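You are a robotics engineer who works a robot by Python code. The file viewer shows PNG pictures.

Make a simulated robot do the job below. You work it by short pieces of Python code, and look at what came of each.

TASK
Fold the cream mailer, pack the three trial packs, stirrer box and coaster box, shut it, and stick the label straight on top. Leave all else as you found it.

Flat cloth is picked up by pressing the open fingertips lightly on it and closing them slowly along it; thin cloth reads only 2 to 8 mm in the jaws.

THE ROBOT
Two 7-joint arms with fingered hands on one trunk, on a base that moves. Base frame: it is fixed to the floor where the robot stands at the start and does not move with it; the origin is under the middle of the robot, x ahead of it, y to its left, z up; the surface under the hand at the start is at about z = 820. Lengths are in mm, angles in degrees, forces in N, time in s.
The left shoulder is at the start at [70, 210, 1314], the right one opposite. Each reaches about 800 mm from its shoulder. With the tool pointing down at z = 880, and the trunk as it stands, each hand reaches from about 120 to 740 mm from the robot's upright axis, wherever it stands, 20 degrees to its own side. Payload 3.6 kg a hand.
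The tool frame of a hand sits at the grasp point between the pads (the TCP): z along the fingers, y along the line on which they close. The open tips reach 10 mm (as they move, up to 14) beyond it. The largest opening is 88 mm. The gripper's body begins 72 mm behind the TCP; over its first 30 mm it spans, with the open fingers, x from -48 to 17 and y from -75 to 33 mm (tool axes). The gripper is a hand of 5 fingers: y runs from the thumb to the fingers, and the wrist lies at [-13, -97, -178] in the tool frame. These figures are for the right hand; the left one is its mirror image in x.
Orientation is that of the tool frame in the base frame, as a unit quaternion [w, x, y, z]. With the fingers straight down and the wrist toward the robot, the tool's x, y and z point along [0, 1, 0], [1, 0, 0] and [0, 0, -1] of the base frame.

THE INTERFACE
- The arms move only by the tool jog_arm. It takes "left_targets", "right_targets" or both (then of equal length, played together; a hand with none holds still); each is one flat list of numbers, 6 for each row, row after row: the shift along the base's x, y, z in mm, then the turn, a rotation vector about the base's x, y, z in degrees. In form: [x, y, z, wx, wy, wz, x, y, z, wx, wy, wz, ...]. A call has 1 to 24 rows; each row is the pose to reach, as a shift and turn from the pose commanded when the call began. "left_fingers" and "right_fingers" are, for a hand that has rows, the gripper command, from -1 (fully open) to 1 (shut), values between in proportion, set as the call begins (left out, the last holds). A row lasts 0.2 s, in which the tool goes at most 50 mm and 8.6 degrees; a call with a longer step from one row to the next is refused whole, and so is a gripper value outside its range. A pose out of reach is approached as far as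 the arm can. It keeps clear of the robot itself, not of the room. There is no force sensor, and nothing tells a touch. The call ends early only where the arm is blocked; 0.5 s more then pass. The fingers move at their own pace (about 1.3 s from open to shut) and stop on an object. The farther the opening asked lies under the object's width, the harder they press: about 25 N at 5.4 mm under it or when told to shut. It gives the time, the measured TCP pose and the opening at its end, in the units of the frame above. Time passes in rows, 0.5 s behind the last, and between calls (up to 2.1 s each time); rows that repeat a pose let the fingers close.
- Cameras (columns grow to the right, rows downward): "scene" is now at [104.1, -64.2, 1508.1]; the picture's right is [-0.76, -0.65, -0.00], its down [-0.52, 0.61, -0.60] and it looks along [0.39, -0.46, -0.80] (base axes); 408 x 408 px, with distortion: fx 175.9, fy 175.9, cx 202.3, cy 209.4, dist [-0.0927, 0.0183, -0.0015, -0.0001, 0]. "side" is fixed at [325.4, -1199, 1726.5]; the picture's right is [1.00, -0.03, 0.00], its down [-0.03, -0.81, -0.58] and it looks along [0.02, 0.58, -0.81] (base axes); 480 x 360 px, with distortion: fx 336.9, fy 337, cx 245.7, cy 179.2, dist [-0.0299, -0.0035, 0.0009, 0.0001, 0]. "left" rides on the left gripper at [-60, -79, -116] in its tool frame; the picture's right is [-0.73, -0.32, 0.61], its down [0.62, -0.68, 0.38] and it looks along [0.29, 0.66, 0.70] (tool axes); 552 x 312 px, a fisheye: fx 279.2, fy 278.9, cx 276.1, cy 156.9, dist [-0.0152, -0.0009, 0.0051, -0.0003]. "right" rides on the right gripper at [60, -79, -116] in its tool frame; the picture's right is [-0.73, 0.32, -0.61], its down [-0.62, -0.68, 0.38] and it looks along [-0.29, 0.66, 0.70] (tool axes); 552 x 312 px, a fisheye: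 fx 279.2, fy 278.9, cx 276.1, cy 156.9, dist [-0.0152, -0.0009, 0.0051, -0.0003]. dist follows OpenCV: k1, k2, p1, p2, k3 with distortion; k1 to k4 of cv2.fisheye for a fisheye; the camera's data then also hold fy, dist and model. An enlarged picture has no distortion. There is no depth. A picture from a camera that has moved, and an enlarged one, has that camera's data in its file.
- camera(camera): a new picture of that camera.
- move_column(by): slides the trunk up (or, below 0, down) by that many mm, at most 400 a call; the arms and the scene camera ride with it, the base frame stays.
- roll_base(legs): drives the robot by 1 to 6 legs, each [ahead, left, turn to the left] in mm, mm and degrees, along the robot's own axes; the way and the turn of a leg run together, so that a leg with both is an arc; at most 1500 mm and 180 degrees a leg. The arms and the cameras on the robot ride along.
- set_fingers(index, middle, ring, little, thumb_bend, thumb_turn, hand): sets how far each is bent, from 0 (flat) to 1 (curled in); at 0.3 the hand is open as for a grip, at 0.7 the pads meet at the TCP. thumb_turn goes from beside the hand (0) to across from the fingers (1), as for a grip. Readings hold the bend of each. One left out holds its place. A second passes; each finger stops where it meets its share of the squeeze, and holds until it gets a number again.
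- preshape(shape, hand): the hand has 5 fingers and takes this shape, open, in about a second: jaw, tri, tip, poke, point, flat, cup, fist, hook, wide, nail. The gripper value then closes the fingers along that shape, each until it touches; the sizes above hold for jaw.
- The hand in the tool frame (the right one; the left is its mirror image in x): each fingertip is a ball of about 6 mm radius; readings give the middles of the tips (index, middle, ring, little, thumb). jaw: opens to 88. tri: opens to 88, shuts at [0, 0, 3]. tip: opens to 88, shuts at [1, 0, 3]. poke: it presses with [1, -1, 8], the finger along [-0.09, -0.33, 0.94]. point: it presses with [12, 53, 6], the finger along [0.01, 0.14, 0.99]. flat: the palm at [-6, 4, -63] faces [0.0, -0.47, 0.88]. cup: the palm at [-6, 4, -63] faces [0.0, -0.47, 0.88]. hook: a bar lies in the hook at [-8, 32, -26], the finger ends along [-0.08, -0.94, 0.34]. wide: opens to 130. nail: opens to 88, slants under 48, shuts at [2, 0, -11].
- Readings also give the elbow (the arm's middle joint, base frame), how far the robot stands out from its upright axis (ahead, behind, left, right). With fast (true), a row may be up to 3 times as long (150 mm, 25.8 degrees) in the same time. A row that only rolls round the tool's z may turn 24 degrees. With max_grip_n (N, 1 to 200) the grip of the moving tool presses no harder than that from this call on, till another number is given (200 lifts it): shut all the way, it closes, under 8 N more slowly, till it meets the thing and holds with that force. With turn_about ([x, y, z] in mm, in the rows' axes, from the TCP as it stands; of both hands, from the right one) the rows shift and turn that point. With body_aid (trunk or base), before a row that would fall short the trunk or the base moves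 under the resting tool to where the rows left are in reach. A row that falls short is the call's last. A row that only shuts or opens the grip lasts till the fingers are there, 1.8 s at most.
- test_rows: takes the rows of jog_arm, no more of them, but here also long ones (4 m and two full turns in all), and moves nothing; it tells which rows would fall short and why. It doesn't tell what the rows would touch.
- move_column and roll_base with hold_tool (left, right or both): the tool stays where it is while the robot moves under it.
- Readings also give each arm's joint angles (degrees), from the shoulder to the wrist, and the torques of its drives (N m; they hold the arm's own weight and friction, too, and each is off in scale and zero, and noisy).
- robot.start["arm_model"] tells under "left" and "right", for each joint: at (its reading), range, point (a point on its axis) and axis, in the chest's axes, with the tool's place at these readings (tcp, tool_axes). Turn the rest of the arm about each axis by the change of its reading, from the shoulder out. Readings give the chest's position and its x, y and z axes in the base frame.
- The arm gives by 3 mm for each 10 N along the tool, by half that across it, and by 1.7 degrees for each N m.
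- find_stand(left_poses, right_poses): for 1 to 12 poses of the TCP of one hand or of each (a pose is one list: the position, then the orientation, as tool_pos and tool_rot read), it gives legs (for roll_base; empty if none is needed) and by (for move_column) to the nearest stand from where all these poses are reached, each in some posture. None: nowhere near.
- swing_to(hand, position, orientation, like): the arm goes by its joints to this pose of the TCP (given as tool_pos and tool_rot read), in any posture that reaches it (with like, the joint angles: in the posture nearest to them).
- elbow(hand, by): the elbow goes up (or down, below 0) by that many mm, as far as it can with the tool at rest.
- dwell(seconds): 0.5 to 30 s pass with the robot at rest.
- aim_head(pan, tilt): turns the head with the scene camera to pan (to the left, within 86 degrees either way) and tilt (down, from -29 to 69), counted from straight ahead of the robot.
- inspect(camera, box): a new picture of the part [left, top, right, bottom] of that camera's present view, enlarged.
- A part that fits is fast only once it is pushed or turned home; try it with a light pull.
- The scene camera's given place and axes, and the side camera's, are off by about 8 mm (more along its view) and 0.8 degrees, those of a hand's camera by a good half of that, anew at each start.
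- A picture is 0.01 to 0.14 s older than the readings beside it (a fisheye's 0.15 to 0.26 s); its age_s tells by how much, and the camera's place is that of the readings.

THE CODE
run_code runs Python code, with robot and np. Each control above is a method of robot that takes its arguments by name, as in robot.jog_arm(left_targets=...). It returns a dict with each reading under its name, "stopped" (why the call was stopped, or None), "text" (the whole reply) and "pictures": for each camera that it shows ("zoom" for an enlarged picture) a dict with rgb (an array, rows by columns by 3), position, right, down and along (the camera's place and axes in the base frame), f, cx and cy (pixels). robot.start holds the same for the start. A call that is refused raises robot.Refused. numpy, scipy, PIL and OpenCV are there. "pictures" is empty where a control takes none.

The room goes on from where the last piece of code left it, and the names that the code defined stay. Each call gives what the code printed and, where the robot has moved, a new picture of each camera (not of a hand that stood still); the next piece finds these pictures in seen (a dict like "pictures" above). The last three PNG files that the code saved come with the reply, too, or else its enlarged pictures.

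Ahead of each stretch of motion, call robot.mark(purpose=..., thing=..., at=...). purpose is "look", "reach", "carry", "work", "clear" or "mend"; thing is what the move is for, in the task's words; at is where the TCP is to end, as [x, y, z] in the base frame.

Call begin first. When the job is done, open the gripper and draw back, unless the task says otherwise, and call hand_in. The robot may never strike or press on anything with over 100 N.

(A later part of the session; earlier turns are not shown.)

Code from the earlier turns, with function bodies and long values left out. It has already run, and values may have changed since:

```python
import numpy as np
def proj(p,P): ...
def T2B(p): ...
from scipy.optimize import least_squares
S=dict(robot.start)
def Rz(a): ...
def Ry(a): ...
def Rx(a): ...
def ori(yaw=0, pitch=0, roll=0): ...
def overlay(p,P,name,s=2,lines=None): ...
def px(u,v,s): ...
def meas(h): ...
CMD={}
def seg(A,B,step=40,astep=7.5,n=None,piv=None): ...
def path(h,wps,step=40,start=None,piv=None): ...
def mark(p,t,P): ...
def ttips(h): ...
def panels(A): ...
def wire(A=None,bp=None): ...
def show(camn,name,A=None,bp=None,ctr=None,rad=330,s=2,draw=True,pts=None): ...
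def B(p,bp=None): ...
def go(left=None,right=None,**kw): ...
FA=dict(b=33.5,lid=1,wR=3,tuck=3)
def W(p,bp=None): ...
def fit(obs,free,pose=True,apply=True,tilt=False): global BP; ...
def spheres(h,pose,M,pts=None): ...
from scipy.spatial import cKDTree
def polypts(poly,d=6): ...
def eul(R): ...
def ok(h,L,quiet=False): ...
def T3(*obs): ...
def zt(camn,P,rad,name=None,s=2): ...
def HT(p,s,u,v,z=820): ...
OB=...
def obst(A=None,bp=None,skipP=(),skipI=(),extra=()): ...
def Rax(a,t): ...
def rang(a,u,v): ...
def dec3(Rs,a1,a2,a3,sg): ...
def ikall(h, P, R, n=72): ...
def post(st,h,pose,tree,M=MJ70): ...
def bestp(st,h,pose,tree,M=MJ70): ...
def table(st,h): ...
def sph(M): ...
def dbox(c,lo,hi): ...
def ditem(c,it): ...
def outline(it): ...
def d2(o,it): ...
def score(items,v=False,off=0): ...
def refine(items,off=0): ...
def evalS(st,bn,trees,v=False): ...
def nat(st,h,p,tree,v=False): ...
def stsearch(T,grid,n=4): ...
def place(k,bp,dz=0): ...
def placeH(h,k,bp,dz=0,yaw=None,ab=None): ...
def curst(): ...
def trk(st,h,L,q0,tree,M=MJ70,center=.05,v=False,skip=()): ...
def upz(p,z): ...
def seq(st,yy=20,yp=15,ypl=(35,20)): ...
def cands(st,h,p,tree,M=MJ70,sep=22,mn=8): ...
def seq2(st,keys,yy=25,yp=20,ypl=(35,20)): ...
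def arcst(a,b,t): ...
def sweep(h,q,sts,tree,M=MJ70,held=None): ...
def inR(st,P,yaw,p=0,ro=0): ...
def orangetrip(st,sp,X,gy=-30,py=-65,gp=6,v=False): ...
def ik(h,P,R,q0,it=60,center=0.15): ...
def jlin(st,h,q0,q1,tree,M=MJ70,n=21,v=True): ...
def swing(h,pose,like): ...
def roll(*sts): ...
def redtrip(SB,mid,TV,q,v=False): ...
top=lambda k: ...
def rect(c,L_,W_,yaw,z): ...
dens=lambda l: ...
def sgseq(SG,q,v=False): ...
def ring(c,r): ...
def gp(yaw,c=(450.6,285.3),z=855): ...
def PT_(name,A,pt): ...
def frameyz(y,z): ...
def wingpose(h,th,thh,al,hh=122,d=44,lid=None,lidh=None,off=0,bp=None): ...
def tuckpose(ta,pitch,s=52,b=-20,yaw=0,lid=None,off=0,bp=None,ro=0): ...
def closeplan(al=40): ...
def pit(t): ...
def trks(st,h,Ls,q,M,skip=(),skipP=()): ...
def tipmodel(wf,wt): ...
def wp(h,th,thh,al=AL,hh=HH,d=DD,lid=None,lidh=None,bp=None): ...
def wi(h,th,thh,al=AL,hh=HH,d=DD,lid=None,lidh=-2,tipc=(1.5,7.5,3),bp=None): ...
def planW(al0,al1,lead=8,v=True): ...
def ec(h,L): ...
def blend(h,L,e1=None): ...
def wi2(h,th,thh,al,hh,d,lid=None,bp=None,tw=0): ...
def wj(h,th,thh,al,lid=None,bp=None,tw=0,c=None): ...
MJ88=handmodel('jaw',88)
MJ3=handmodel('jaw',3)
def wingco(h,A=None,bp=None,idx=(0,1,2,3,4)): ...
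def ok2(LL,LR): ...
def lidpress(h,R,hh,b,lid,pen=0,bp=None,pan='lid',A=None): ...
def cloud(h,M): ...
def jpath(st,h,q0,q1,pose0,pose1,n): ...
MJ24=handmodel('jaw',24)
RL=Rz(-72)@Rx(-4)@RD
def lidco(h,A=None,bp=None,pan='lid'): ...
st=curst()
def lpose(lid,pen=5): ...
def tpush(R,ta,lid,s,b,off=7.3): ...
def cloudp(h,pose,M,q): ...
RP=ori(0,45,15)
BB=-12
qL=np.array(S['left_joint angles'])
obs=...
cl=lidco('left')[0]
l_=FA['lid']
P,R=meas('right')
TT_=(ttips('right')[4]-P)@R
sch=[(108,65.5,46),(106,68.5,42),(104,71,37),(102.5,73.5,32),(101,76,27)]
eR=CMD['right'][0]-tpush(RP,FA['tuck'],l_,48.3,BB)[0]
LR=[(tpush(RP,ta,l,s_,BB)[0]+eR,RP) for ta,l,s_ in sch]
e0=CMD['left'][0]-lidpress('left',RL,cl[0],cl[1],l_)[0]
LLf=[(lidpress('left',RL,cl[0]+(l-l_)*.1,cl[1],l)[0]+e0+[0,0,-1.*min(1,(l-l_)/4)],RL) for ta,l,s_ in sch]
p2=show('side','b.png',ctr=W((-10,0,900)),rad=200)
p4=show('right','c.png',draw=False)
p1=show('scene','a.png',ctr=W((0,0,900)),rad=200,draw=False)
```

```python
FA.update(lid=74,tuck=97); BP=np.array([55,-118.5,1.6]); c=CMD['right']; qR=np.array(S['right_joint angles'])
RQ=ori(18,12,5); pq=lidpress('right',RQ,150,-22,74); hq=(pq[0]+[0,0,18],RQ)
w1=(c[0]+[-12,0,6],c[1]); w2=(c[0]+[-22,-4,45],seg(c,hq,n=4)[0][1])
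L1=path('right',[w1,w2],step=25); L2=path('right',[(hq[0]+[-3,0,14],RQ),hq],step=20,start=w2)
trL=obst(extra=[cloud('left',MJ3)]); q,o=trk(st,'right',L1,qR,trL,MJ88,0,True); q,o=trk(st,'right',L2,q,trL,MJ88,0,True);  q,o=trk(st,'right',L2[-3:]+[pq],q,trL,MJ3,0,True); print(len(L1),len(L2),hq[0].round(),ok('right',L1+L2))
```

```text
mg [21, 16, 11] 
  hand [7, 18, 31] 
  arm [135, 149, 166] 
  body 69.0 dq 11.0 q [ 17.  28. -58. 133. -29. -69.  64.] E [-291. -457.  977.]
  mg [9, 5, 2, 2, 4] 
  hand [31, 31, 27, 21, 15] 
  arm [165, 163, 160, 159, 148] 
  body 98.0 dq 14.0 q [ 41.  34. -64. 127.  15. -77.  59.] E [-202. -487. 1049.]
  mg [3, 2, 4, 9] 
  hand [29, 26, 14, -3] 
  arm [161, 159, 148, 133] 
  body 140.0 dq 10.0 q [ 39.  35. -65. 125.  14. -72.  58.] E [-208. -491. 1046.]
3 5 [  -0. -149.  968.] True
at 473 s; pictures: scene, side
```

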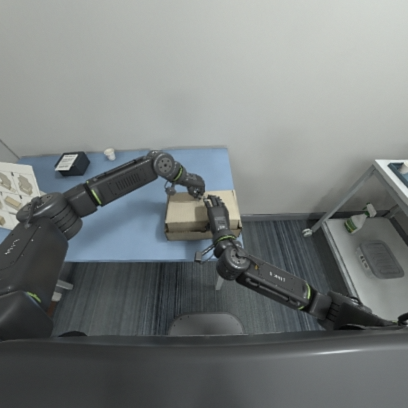

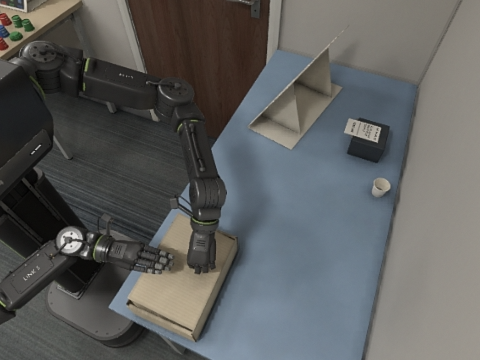

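```python
RQ=ori(22,24,10); pq=lidpress('right',RQ,150,-22,74); hq=(pq[0]+[0,0,16],RQ)
w2=(c[0]+[-20,-4,45],seg(c,hq,n=4)[0][1])
L1=path('right',[w1,w2],step=25); L2=seg(w2,(hq[0]+[-3,0,12],RQ),n=4)+[hq]
q,o=trk(st,'right',L1+L2,qR,trL,MJ88,0); print(o[:,0].round(),o[:,1].round(),lidpress.d)
mark('reach','mailer lid',pq[0])
go(right=L1); go(right=L2,right_fingers=1)
P,R=meas('right'); print(((ttips('right')-P)@R).round(1)); print(lidco('right'))
p2=show('side','b.png',ctr=W((-10,0,900)),rad=200); p4=show('right','c.png')
```

```text
[21. 16. 11. 11. 12. 13. 14. 16.] [ 7. 16. 27. 25. 23. 20. 18. 12.] [0. 1. 2. 9. 5.]
left [ 81.6 -99.9 924.5] err [-0.2 -1.6  3.4] 0.2 w 0.0 q [ 66.  29. -79.  81.  89. -53. -27.] elb [-131.  208. 1134.]
right [ -16.7 -137.3  996.3] err [-2.2 -1.6 -0.7] 0.3 w 81.9 q [ 16.  30. -58. 133. -32. -64.  68.] elb [-300. -469.  982.]
left [  81.6 -100.   924.4] err [-0.3 -1.8  3.3] 0.1 w 0.0 q [ 66.  29. -79.  81.  89. -53. -27.] elb [-131.  208. 1134.]
right [  -0.9 -149.2  964.1] err [-1.  -0.5 -0.5] 0.2 w 53.1 q [ 29.  39. -58. 128.   5. -57.  56.] elb [-257. -512. 1028.]
[[  5.3  47.    3.5]
 [-10.   27.4   3.6]
 [-22.9  25.3  -0.5]
 [-35.8  30.8 -10.3]
 [ -0.3 -26.4   2.3]]
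[[122.0, -8.5, 49.9], [129.3, -28.4, 37.0], [127.4, -41.9, 38.3], [123.3, -54.7, 48.9], [172.6, -37.1, 4.7]]
at 476 s; pictures: scene, right, side, b.png, c.png
```

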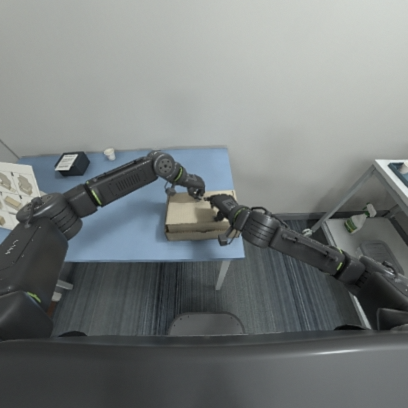

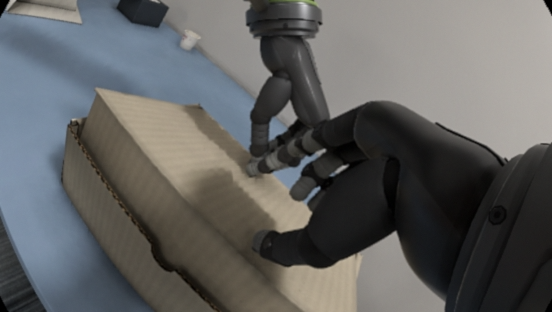

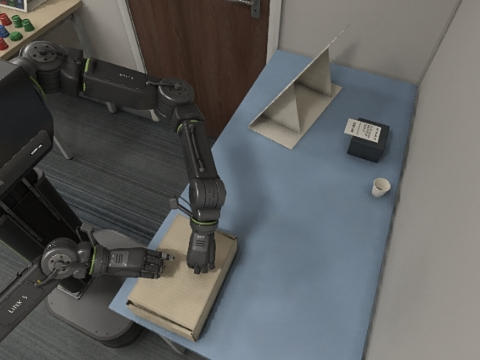

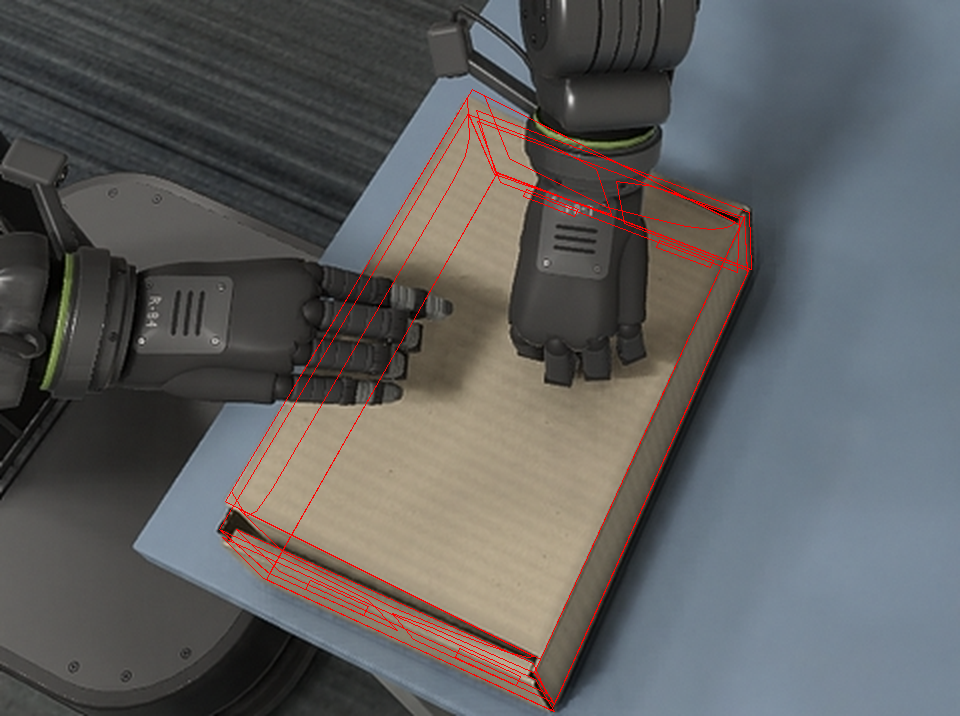

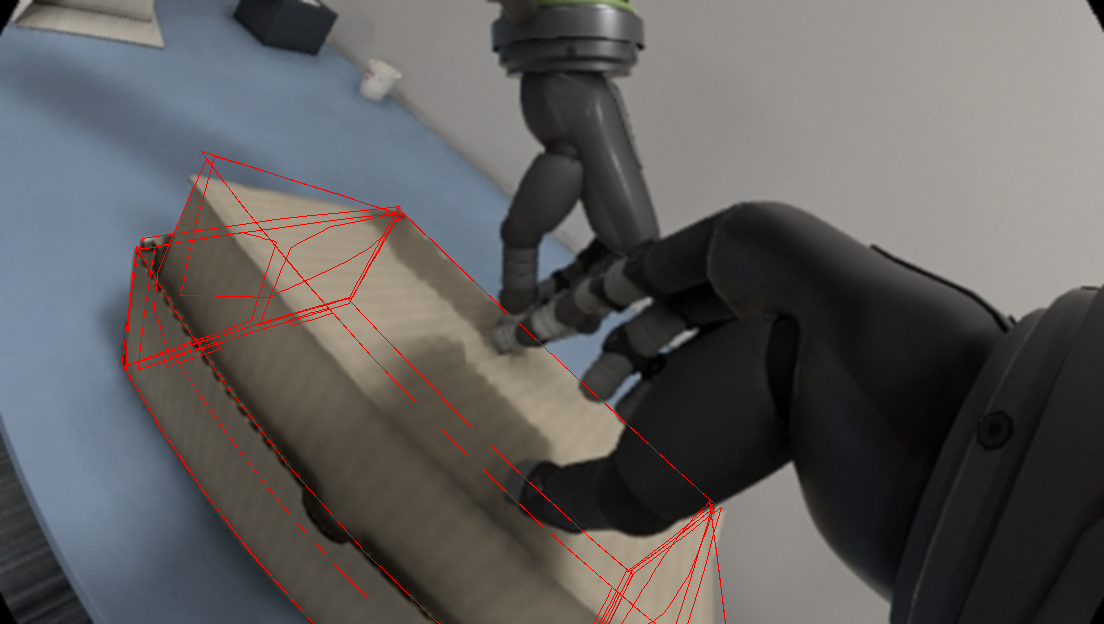

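```python
go(right=[CMD['right']],right_fingers=1)
P,R=meas('right'); print(((ttips('right')-P)@R).round(1),S['right_bend']); print(lidco('right'))
p4=show('right','c.png',draw=False); p1=show('scene','a.png',ctr=W((0,0,900)),rad=200,draw=False)
```

```text
left [  81.6 -100.   924.3] err [-0.3 -1.8  3.2] 0.3 w 0.0 q [ 66.  29. -79.  81.  89. -53. -27.] elb [-131.  208. 1134.]
right [  -0.8 -149.6  964.2] err [-0.8 -0.9 -0.4] 0.2 w 2.6 q [ 29.  39. -58. 128.   5. -57.  56.] elb [-257. -512. 1028.]
[[  5.6  23.9   2.9]
 [ -9.8   2.6   4. ]
 [-23.3   3.6  -1. ]
 [-36.    3.7 -10.2]
 [  0.4  -2.8   3.4]] [0.54, 0.71, 0.71, 0.71, 0.7, 1.0]
[[138.8, -16.1, 36.1], [146.7, -36.3, 21.3], [142.9, -49.7, 25.3], [142.3, -63.8, 32.0], [155.3, -29.0, 18.8]]
at 479 s; pictures: scene, right, side, c.png, a.png
```

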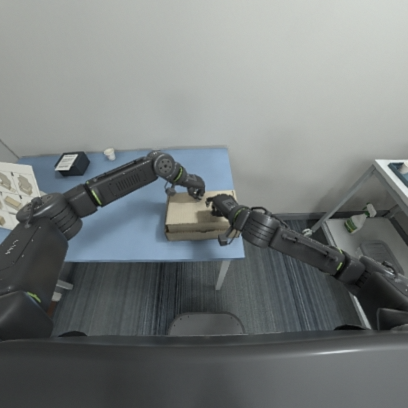

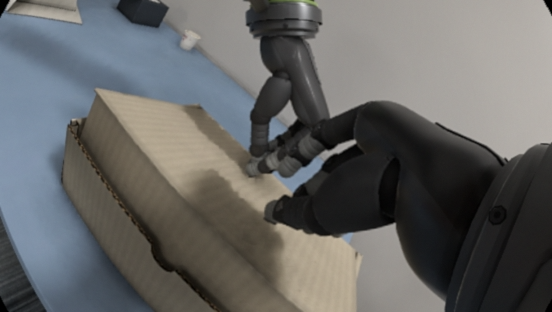

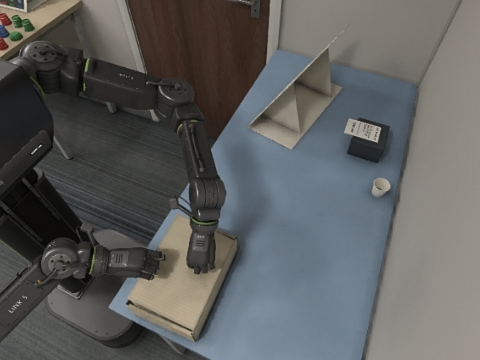

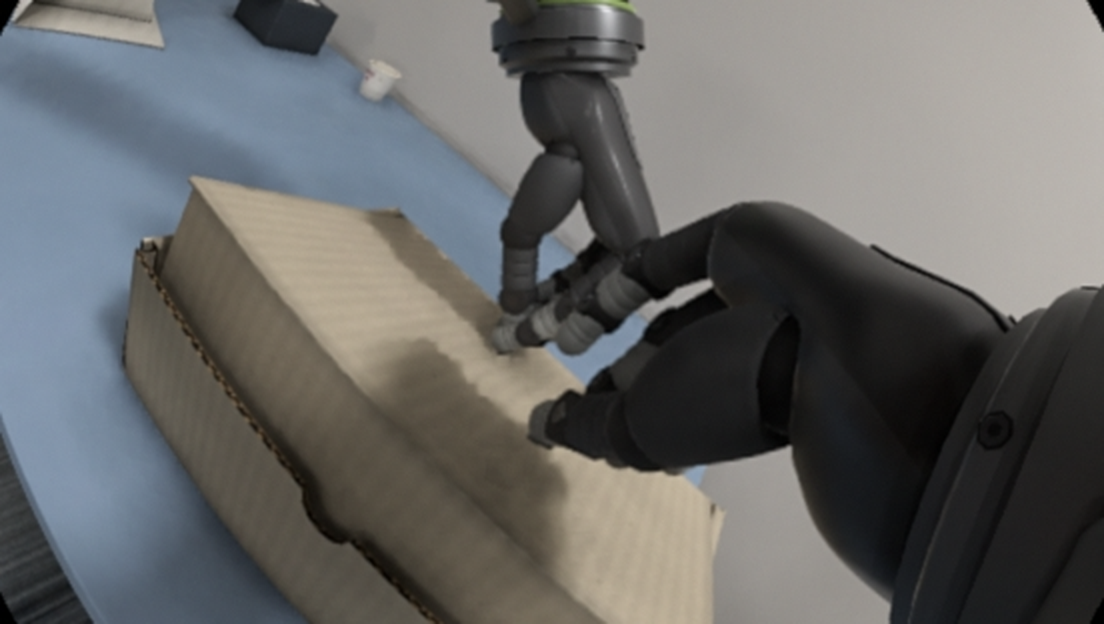

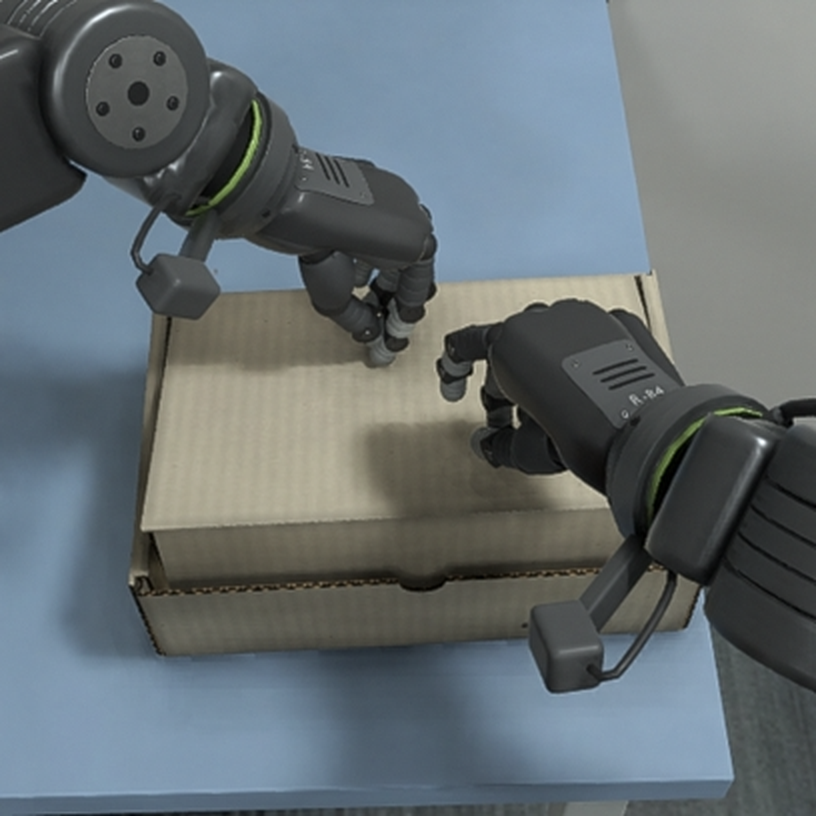

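```python
zt_=ttips('right')[:,2].min(); c=CMD['right']; dz=903-zt_; print(zt_,dz)
LR=[(c[0]+[-5*t,2*t,dz*t],c[1]) for t in (.25,.5,.68,.82,.92,1)]
cl_=CMD['left']; LLf=[(cl_[0]+[0,0,z_],cl_[1]) for z_ in (0,0,3,10,18,25)]
mark('work','mailer lid',LR[-1][0])
go(left=LLf,right=LR)
print(B(ttips('right')).round(1),S['right_bend'])
FA.update(lid=90,tuck=90)
p2=show('side','b.png',ctr=W((-10,0,880)),rad=200,draw=False); p4=show('right','c.png',draw=False); p1=show('scene','a.png',ctr=W((0,0,880)),rad=200,draw=False)
```

```text
960.0629110676582 -57.062911067658206
left [  82.8 -100.2  948.3] err [ 0.9 -2.   2.2] 0.3 w 0.0 q [ 68.  29. -78.  83.  89. -56. -25.] elb [-129.  212. 1143.]
right [  -4.5 -146.7  907.1] err [ 0.4 -0.  -0.4] 0.4 w 0.0 q [ 23.  38. -60. 121.  -3. -48.  59.] elb [-279. -505. 1012.]
[[-58.6 -18.6 907.9]
 [-55.7 -31.9 905. ]
 [-48.1 -46.7 905.9]
 [-45.8 -60.9 912.2]
 [-54.8 -24.3 911.4]] [0.7, 0.72, 0.71, 0.71, 0.7, 1.0]
at 481 s; pictures: scene, right, left, side, b.png, c.png, a.png
```

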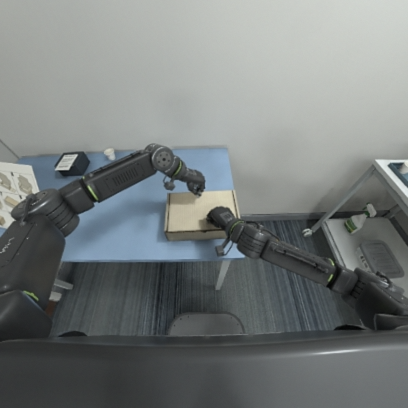

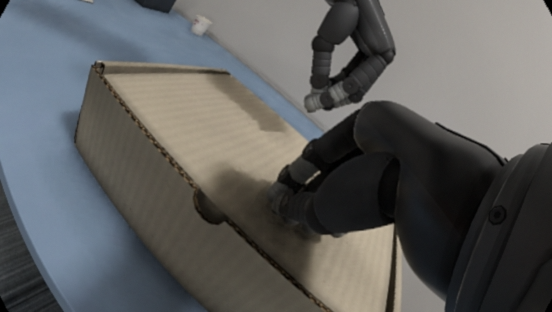

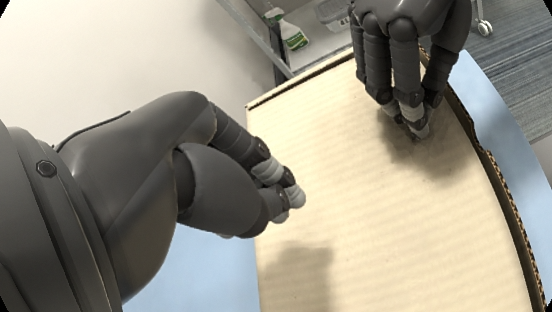

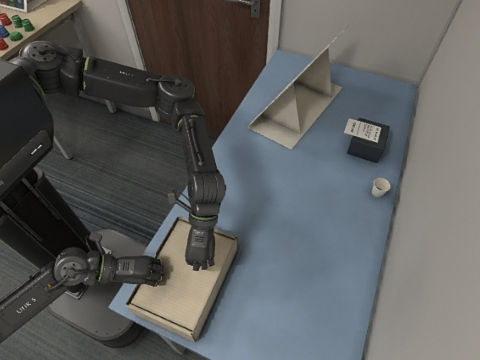

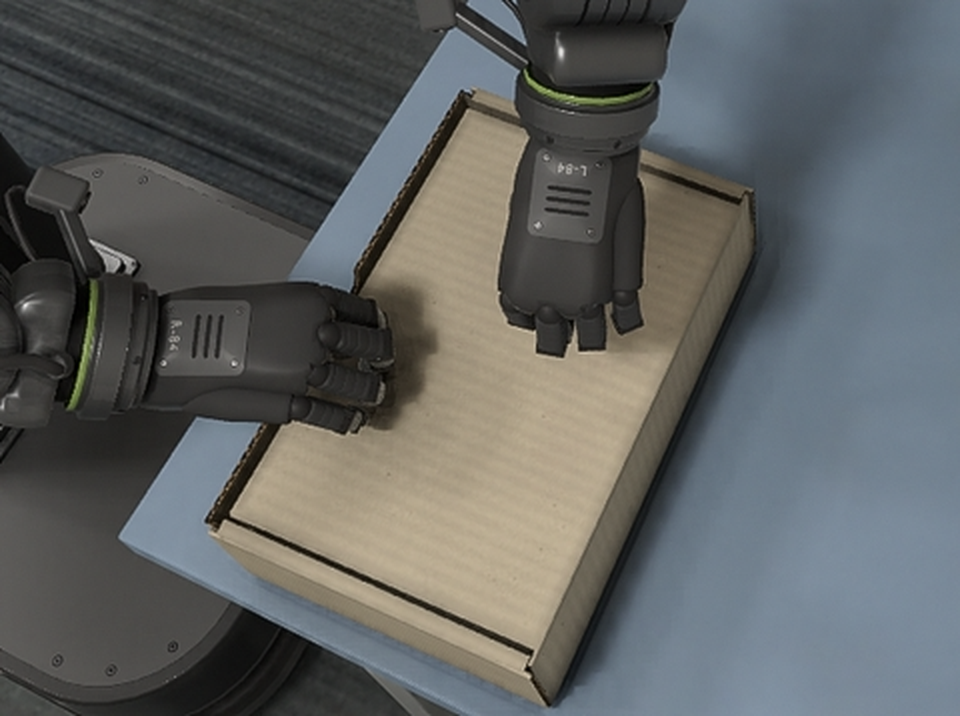

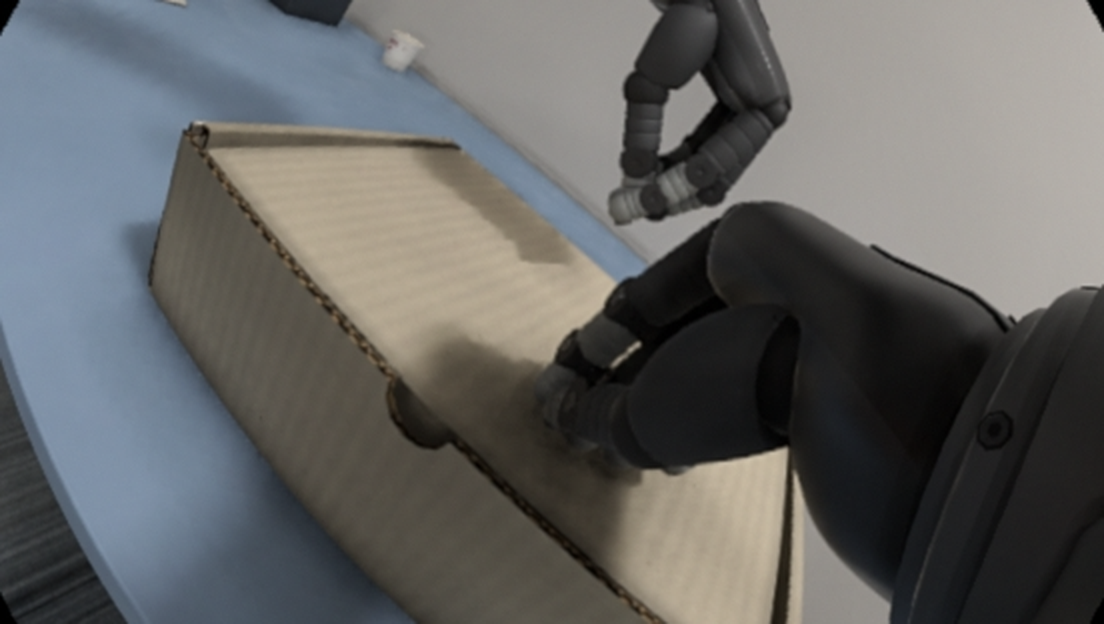

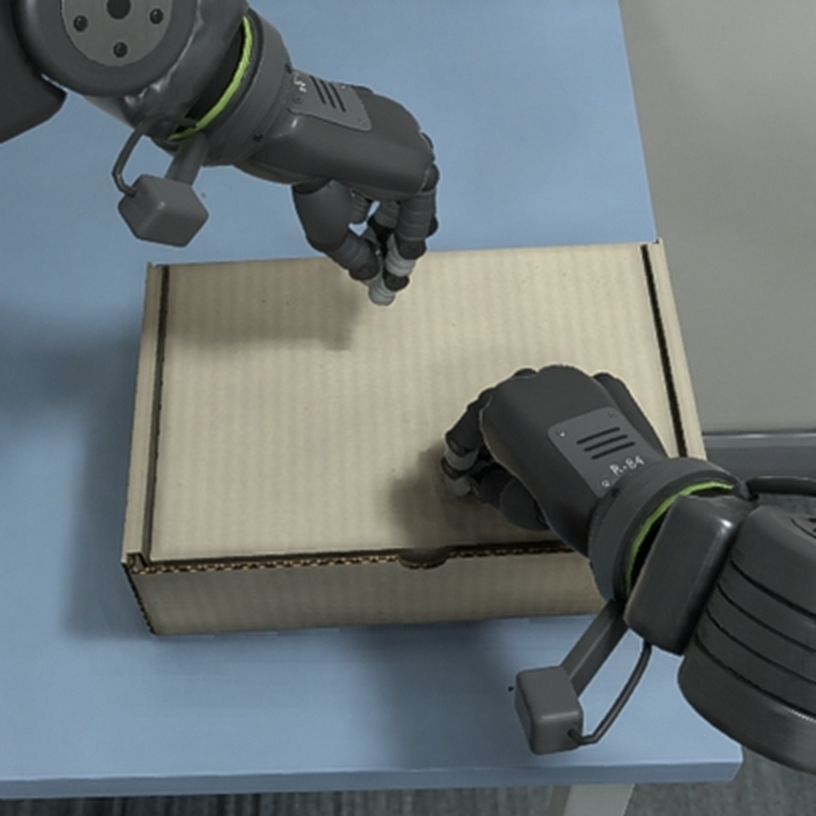

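```python
c=CMD['right']
go(right=[(c[0]+[0,0,-3.5],c[1])]); print(B(ttips('right')).round(1)[:,2])
mark('clear','mailer lid',c[0]+[-10,-10,45])
go(right=[(c[0]+[0,0,8],c[1]),(c[0]+[-4,-4,25],c[1]),(c[0]+[-10,-10,45],c[1])])
p2=show('side','b.png',ctr=W((-10,0,880)),rad=200,draw=False); p4=show('right','c.png',draw=False); p1=show('scene','a.png',ctr=W((0,0,880)),rad=200,draw=False)
```

```text
left [  82.4 -100.1  948.5] err [ 0.5 -1.8  2.4] 0.3 w 0.0 q [ 68.  29. -78.  83.  89. -56. -25.] elb [-131.  210. 1146.]
right [  -4.8 -146.5  906.6] err [0.1 0.1 2.6] 0.7 w 0.0 q [ 23.  38. -60. 121.  -4. -48.  59.] elb [-280. -503. 1012.]
[907.4 904.5 905.5 911.9 910.9]
left [  81.9 -100.8  948.5] err [ 0.1 -2.5  2.4] 0.3 w 0.0 q [ 68.  29. -78.  83.  89. -56. -25.] elb [-127.  212. 1144.]
right [ -17.  -157.7  952. ] err [-2.  -1.  -0.5] 0.3 w 0.0 q [ 25.  41. -58. 130.   2. -55.  58.] elb [-271. -520. 1027.]
at 483 s; pictures: scene, right, side, b.png, c.png, a.png
```

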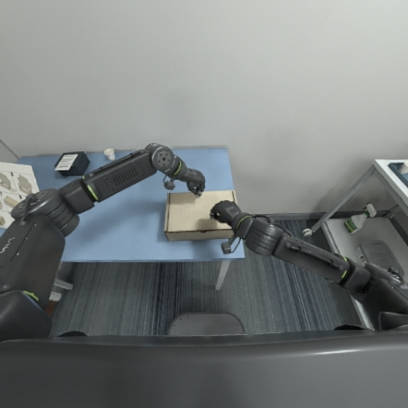

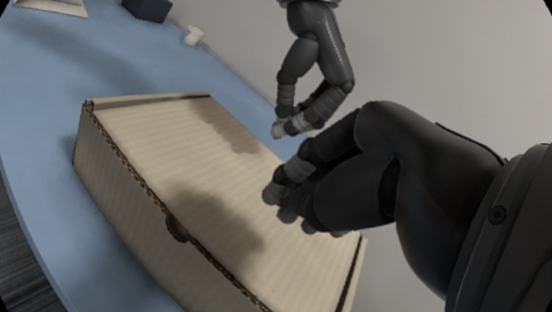

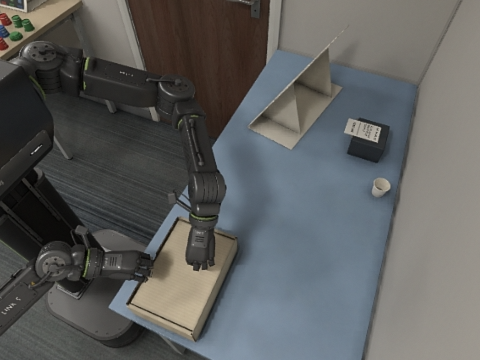

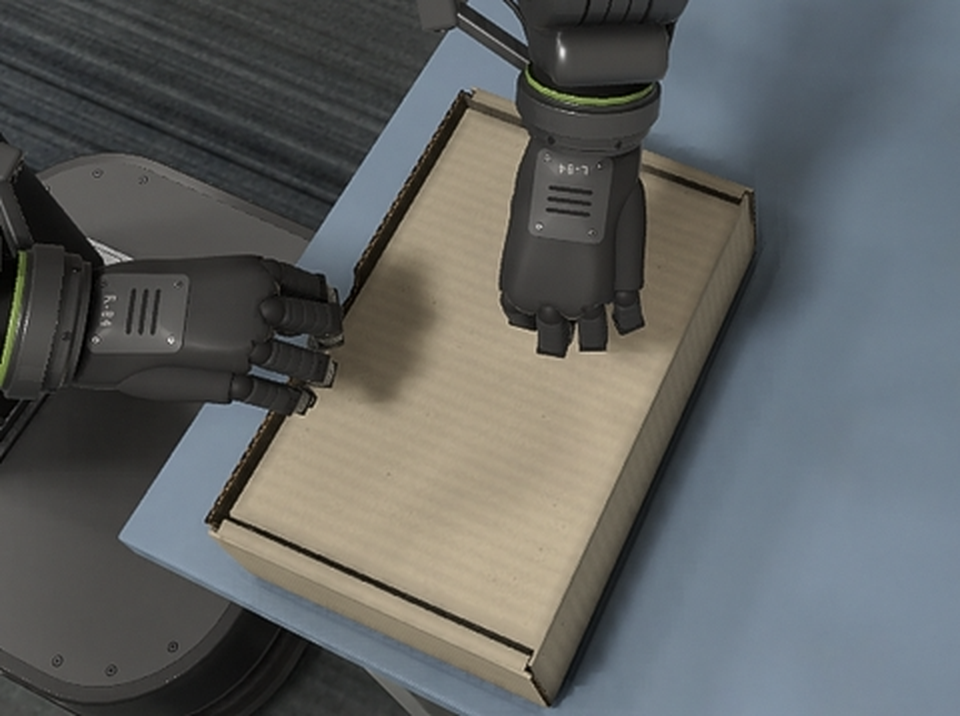

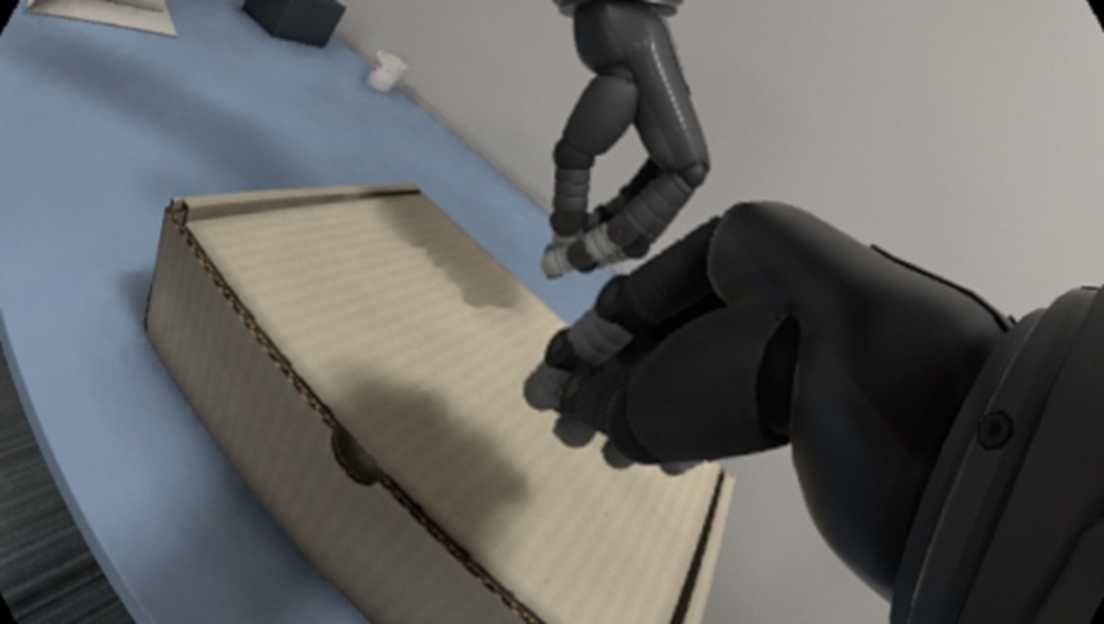

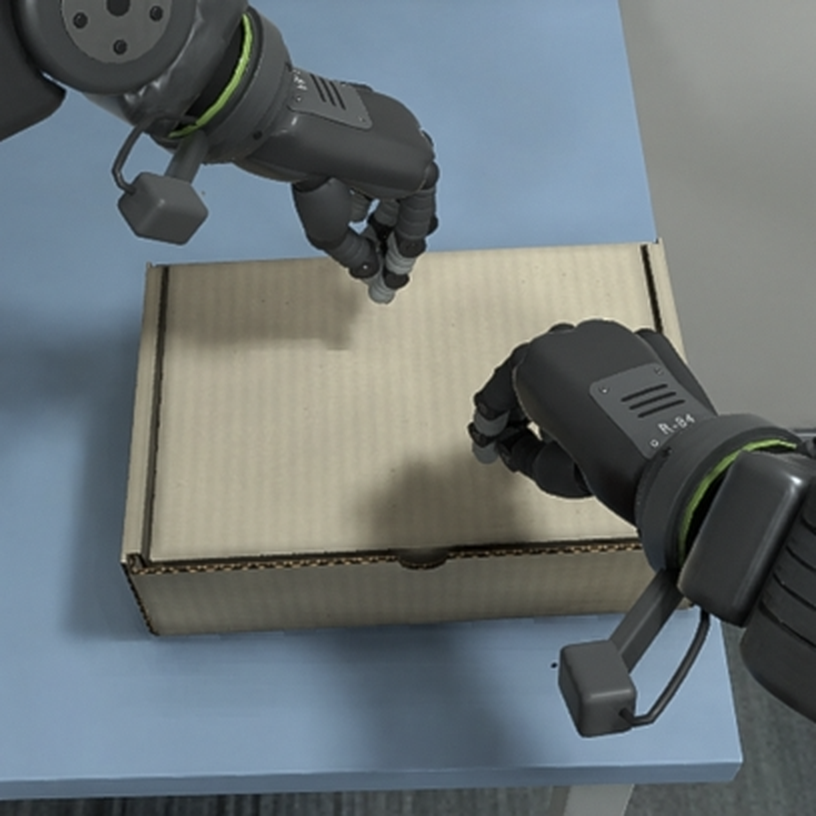

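```python
ps=zt('side',(380,560,880),110,'a.png',2); pp=zt('scene',(370,560,880),120,'b.png',2)
LC=np.array([[309.4,522.1,895.5],[309.3,597.9,895.5],[422.6,598,895.5],[423.4,522.5,895.5]])
overlay(ps,T2B(LC),'a.png',2); overlay(pp,T2B(LC),'b.png',2)
pc=zt('side',(110,600,950),330,'c.png',2)
```

```text
at 483 s; pictures: a.png, b.png, c.png
```

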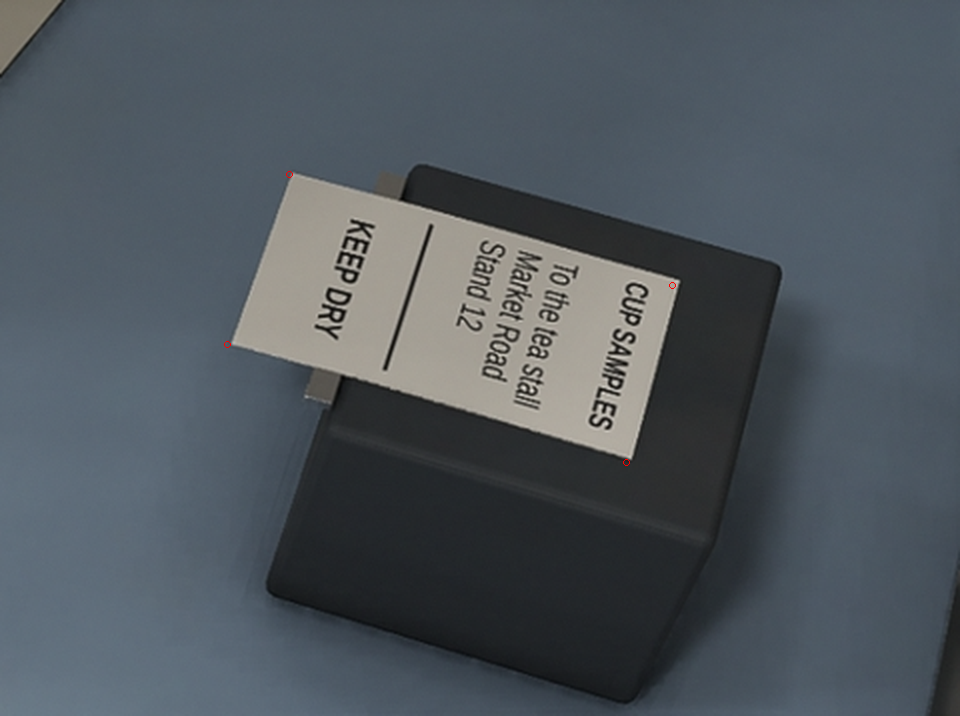

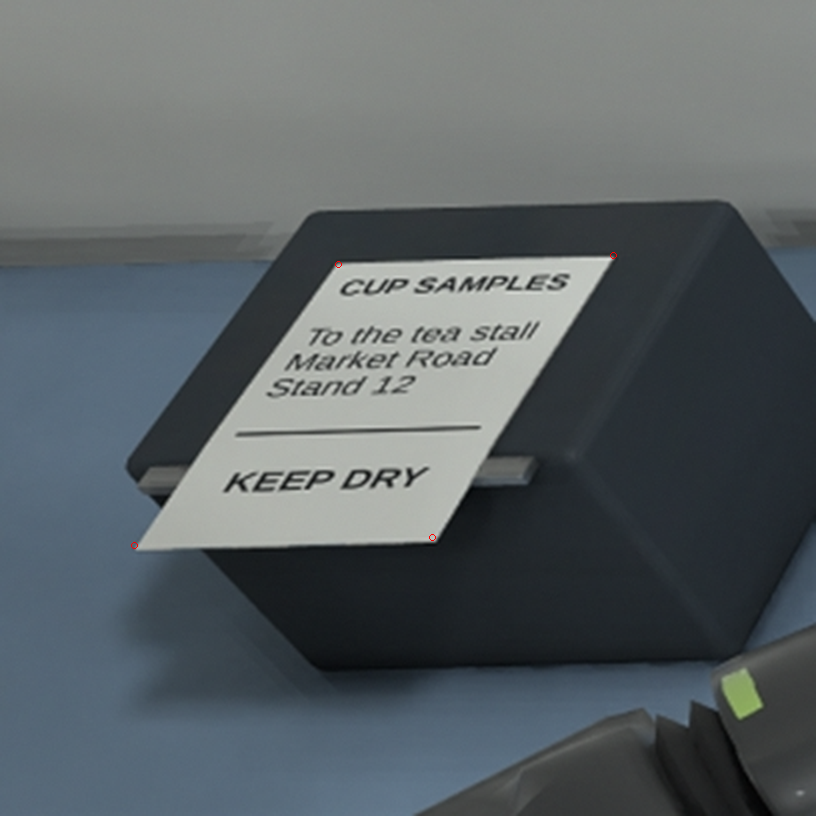

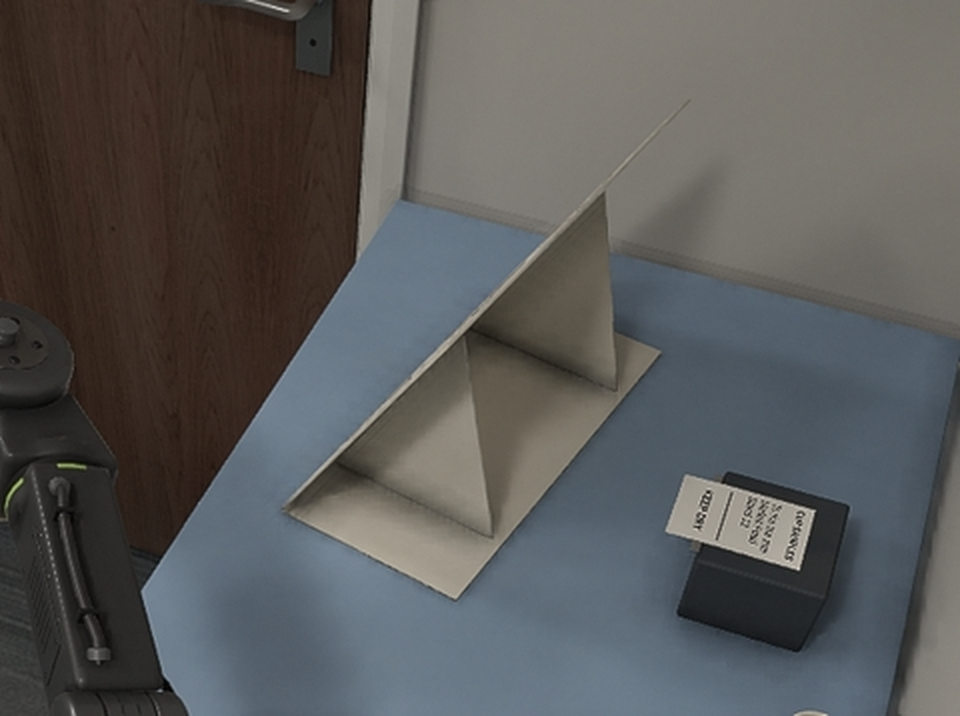

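```python
LC2=[]
for a_,b_ in [((231,344),(437,543)),((292,173),(135,550)),((680,280),(336,265)),((632,459),(612,256))]:
    LC2.append(T3((ps,2,*a_),(pp,2,*b_)) if False else None)
def tri2(obs):
    def f(x): return np.concatenate([(proj(p,T2B(x))[0]-np.array(px(u,v,s)))*np.linalg.norm(T2B(x)-p['position'])/p['f'] for p,s,u,v in obs])
    so=least_squares(f,[300.,500,890]); return so.x,np.abs(so.fun).max()
for a_,b_ in [((231,344),(437,543)),((292,173),(135,550)),((680,280),(336,265)),((632,459),(612,256)),((305,398),(529,486))]:
    x,e=tri2([(ps,2,*a_),(pp,2,*b_)]); print(x.round(1),round(e,1))
print([HT(pc,2,u,v,822).round() for u,v in [(284,511),(457,599),(661,352),(492,538),(615,390),(340,466)]])
C=OB['card']; print(len(C),C[(C[:,2]>840)&(C[:,1]<560)&(C[:,0]>130)].round()[::10][:20])
```

```text
[310.3 523.2 893.4] 1.3
[310.  600.  893.6] 0.9
[424.4 600.9 894.2] 1.1
[424.7 524.3 894.7] 0.8
[335.  512.4 890.7] 2.2
[array([-28., 481., 822.]), array([158., 443., 822.]), array([242., 853., 822.]), array([163., 527., 822.]), array([214., 775., 822.]), array([ -2., 558., 822.])]
15712 [[ 131.  558. 1070.]
 [ 135.  552. 1079.]
 [ 143.  528.  841.]
 [ 140.  529.  851.]
 [ 145.  528.  861.]
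 [ 140.  529.  877.]]
at 483 s; pictures: none, as the robot has not moved
```

```python
FA.update(lid=90.5,tuck=88,b=90,f=86); BP=np.array([55,-118.5,1.6])
def Rlab(gam,psi,rho=0):
    y=np.array([np.sin(np.radians(psi)),0,np.cos(np.radians(psi))]); u=np.array([y[2],0,-y[0]]); z=np.cos(np.radians(gam))*u+np.sin(np.radians(gam))*np.array([0,1,0.])
    return Rx(rho)@frameyz(y,z)
trD=obst(skipI=('label','disp')); tD=cKDTree(OB['disp']); PKp=np.array([322,538,894.])
for gam in (35,40,45,50,55):
  for psi,rho in ((30,0),(35,0),(40,0),(30,-8),(25,-12)):
    R=Rlab(gam,psi,rho); pk=(PKp-R@[0,0,3],R); c_,r_=spheres('right',pk,MJ24); wr=pk[0]+R@[-13,-97,-178]
    best=max((nat((a,b,hd,zc),'right',pk,trD)[0],a,b,hd,zc) for a,b,hd in((-290,350,25),(-290,330,32),(-280,360,20)) for zc in (1244,1180))
    print(gam,psi,rho,'wrist',wr.round(),'card',(trD.query(c_)[0]-r_).min().round(),'table',(c_[:,2]-r_).min().round()-820,'disp',(tD.query(c_)[0]-r_).min().round(),np.round(best),eul(R))
```

```text
35 30 0 wrist [152. 424. 880.] card -1.0 table 2.0 disp 4.0 [  13. -280.  360.   20. 1244.] [ 0. 60. 35.]
35 35 0 wrist [151. 424. 895.] card 4.0 table 17.0 disp 3.0 [  27. -280.  360.   20. 1244.] [ 0. 55. 35.]
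35 40 0 wrist [152. 424. 910.] card 9.0 table 32.0 disp 1.0 [  42. -290.  350.   25. 1244.] [ 0. 50. 35.]
35 30 -8 wrist [152. 423. 896.] card 0.0 table 18.0 disp 7.0 [  29. -280.  360.   20. 1244.] [14. 59. 19.]
35 25 -12 wrist [153. 420. 890.] card -1.0 table 12.0 disp 9.0 [  22. -280.  360.   20. 1244.] [24. 62.  8.]
40 30 0 wrist [161. 412. 875.] card 5.0 table -3.0 disp 3.0 [   7. -280.  360.   20. 1244.] [-0. 60. 40.]
40 35 0 wrist [160. 412. 889.] card 12.0 table 11.0 disp 2.0 [  21. -280.  360.   20. 1244.] [ 0. 55. 40.]
40 40 0 wrist [160. 412. 903.] card 17.0 table 25.0 disp -0.0 [  36. -280.  360.   20. 1244.] [ 0. 50. 40.]
40 30 -8 wrist [161. 410. 893.] card 10.0 table 15.0 disp 6.0 [  25. -280.  360.   20. 1244.] [14. 59. 24.]
40 25 -12 wrist [163. 408. 888.] card 9.0 table 10.0 disp 9.0 [  20. -280.  360.   20. 1244.] [24. 62. 13.]
45 30 0 wrist [171. 401. 869.] card 8.0 table -9.0 disp 2.0 [   2. -280.  360.   20. 1244.] [-0. 60. 45.]
45 35 0 wrist [169. 401. 883.] card 18.0 table 5.0 disp 1.0 [  15. -280.  360.   20. 1244.] [ 0. 55. 45.]
45 40 0 wrist [169. 401. 896.] card 26.0 table 18.0 disp -1.0 [  28. -280.  360.   20. 1244.] [ 0. 50. 45.]
45 30 -8 wrist [171. 399. 889.] card 20.0 table 11.0 disp 5.0 [  21. -280.  360.   20. 1244.] [14. 59. 29.]
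45 25 -12 wrist [173. 396. 886.] card 21.0 table 8.0 disp 8.0 [  18. -280.  360.   20. 1244.] [24. 62. 18.]
50 30 0 wrist [181. 391. 863.] card 14.0 table -15.0 disp 1.0 [  -5. -280.  360.   20. 1244.] [-0. 60. 50.]
50 35 0 wrist [179. 391. 876.] card 21.0 table -2.0 disp -1.0 [   8. -280.  360.   20. 1244.] [-0. 55. 50.]
50 40 0 wrist [178. 391. 888.] card 30.0 table 10.0 disp -3.0 [  20. -280.  360.   20. 1244.] [ 0. 50. 50.]
50 30 -8 wrist [181. 388. 884.] card 29.0 table 6.0 disp 4.0 [  16. -280.  360.   20. 1244.] [14. 59. 34.]
50 25 -12 wrist [185. 385. 883.] card 31.0 table 5.0 disp 7.0 [  15. -280.  360.   20. 1244.] [24. 62. 23.]
55 30 0 wrist [193. 382. 857.] card 21.0 table -21.0 disp -1.0 [ -11. -280.  360.   20. 1244.] [-0. 60. 55.]
55 35 0 wrist [190. 382. 868.] card 26.0 table -10.0 disp -3.0 [   0. -280.  360.   20. 1244.] [-0. 55. 55.]
55 40 0 wrist [188. 382. 880.] card 32.0 table 2.0 disp -5.0 [  12. -280.  360.   20. 1244.] [ 0. 50. 55.]
55 30 -8 wrist [193. 379. 879.] card 36.0 table 1.0 disp 4.0 [  11. -280.  360.   20. 1244.] [14. 59. 39.]
55 25 -12 wrist [197. 376. 879.] card 39.0 table 1.0 disp 6.0 [  11. -280.  360.   20. 1244.] [24. 62. 28.]
at 483 s; pictures: none, as the robot has not moved
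```

```python
def Rup(gam,psi=0,yaw=0):
    g=np.radians(gam); return Rz(yaw)@Ry(psi)@frameyz([0,0,-1],[np.cos(g),np.sin(g),0])
st=curst()
for gam in (30,35,40,45):
  for b_ in (562,550):
    R=Rup(gam); pk=(np.array([323.5,b_,894.])-R@[0,0,3],R); c_,r_=spheres('right',pk,MJ24); wr=pk[0]+R@[-13,-97,-178]
    res=sorted([(round(nat((a,b,hd,1244),'right',pk,trD)[0]),a,b,hd) for a in(-300,-340) for b in (280,320,355) for hd in (10,20,28)],reverse=True)
    print(gam,b_,'wrist',wr.round(),'card',(trD.query(c_)[0]-r_).min().round(),'table',(c_[:,2]-r_).min().round()-820,'disp',(tD.query(c_)[0]-r_).min().round(),res[:4])
R=Rup(40); pk=(np.array([323.5,562,894.])-R@[0,0,3],R); nat((-308,340,22,1244),'right',pk,trD,True); print(cands((-308,340,22,1244),'right',pk,trD).round())
R=Rup(40,20,1.6); pl=(W((-42,0,936)),R); nat(st,'right',pl,obst(),True); print(cands(st,'right',pl,obst()).round())
```

```text
30 562 wrist [160. 483. 991.] card 17.0 table 29.0 disp 10.0 [(23, -300, 355, 28), (23, -300, 320, 28), (22, -300, 280, 28), (20, -300, 355, 20)]
30 550 wrist [160. 471. 991.] card 21.0 table 29.0 disp 10.0 [(28, -300, 355, 28), (28, -300, 320, 28), (27, -300, 280, 28), (24, -300, 355, 20)]
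35 562 wrist [168. 469. 991.] card 28.0 table 29.0 disp 10.0 [(33, -300, 355, 28), (33, -300, 320, 28), (32, -300, 280, 28), (30, -300, 355, 20)]
35 550 wrist [168. 457. 991.] card 30.0 table 29.0 disp 10.0 [(39, -300, 355, 28), (39, -300, 320, 28), (38, -300, 280, 28), (36, -300, 355, 20)]
40 562 wrist [176. 456. 991.] card 38.0 table 29.0 disp 10.0 [(45, -300, 320, 28), (44, -300, 355, 28), (44, -300, 280, 28), (41, -300, 355, 20)]
40 550 wrist [176. 444. 991.] card 40.0 table 29.0 disp 10.0 [(49, -300, 355, 28), (49, -300, 320, 28), (49, -300, 280, 28), (48, -300, 355, 20)]
45 562 wrist [186. 443. 991.] card 48.0 table 29.0 disp 10.0 [(57, -300, 320, 28), (56, -300, 355, 28), (56, -300, 280, 28), (53, -300, 355, 20)]
45 550 wrist [186. 431. 991.] card 50.0 table 29.0 disp 10.0 [(59, -300, 355, 28), (59, -300, 355, 20), (59, -300, 320, 28), (59, -300, 320, 20)]
code319:10: UserWarning: Gimbal lock detected. Setting third angle to zero since it is not possible to uniquely determine all angles.
  R=Rup(40); pk=(np.array([323.5,562,894.])-R@[0,0,3],R); nat((-308,340,22,1244),'right',pk,trD,True); print(cands((-308,340,22,1244),'right',pk,trD).round())
    right [321. 560. 894.] [-140.  -90.    0.] sc 41 [  54.   21.  -82.   75.   11.  -41. -115.] mg 40 E [  92.  188. 1075.] d 41 D 510
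[[  54.   21.  -82.   75.   11.  -41. -115.]
 [  40.   16.  -57.   75.    8.  -43. -138.]
 [  70.   20. -108.   75.   12.  -38.  -91.]
 [  83.   12. -132.   75.   10.  -35.  -65.]
 [  29.    6.  -35.   75.    5.  -45. -160.]]
    right [  13. -120.  936.] [-178.  -70.  -40.] sc 53 [  73.   38. -103.  117.   40.  -43. -117.] mg 27 E [-142. -502. 1160.] d 135 D 361
[[  73.   38. -103.  117.   40.  -43. -117.]
 [  51.   38.  -79.  117.   42.  -55. -135.]
 [  57.   39.  -85.  117. -138.   52.   49.]
 [  78.   37. -109.  117. -141.   40.   68.]
 [  91.   31. -125.  117.   32.  -33.  -94.]
 [  37.   34.  -62.  117. -139.   63.   34.]
 [  32.   32.  -57.  117.   40.  -66. -150.]
 [  95.   28. -130.  117. -152.   30.   93.]
 [ 102.   23. -138.  117.   18.  -27.  -70.]]
at 483 s; pictures: none, as the robot has not moved
```

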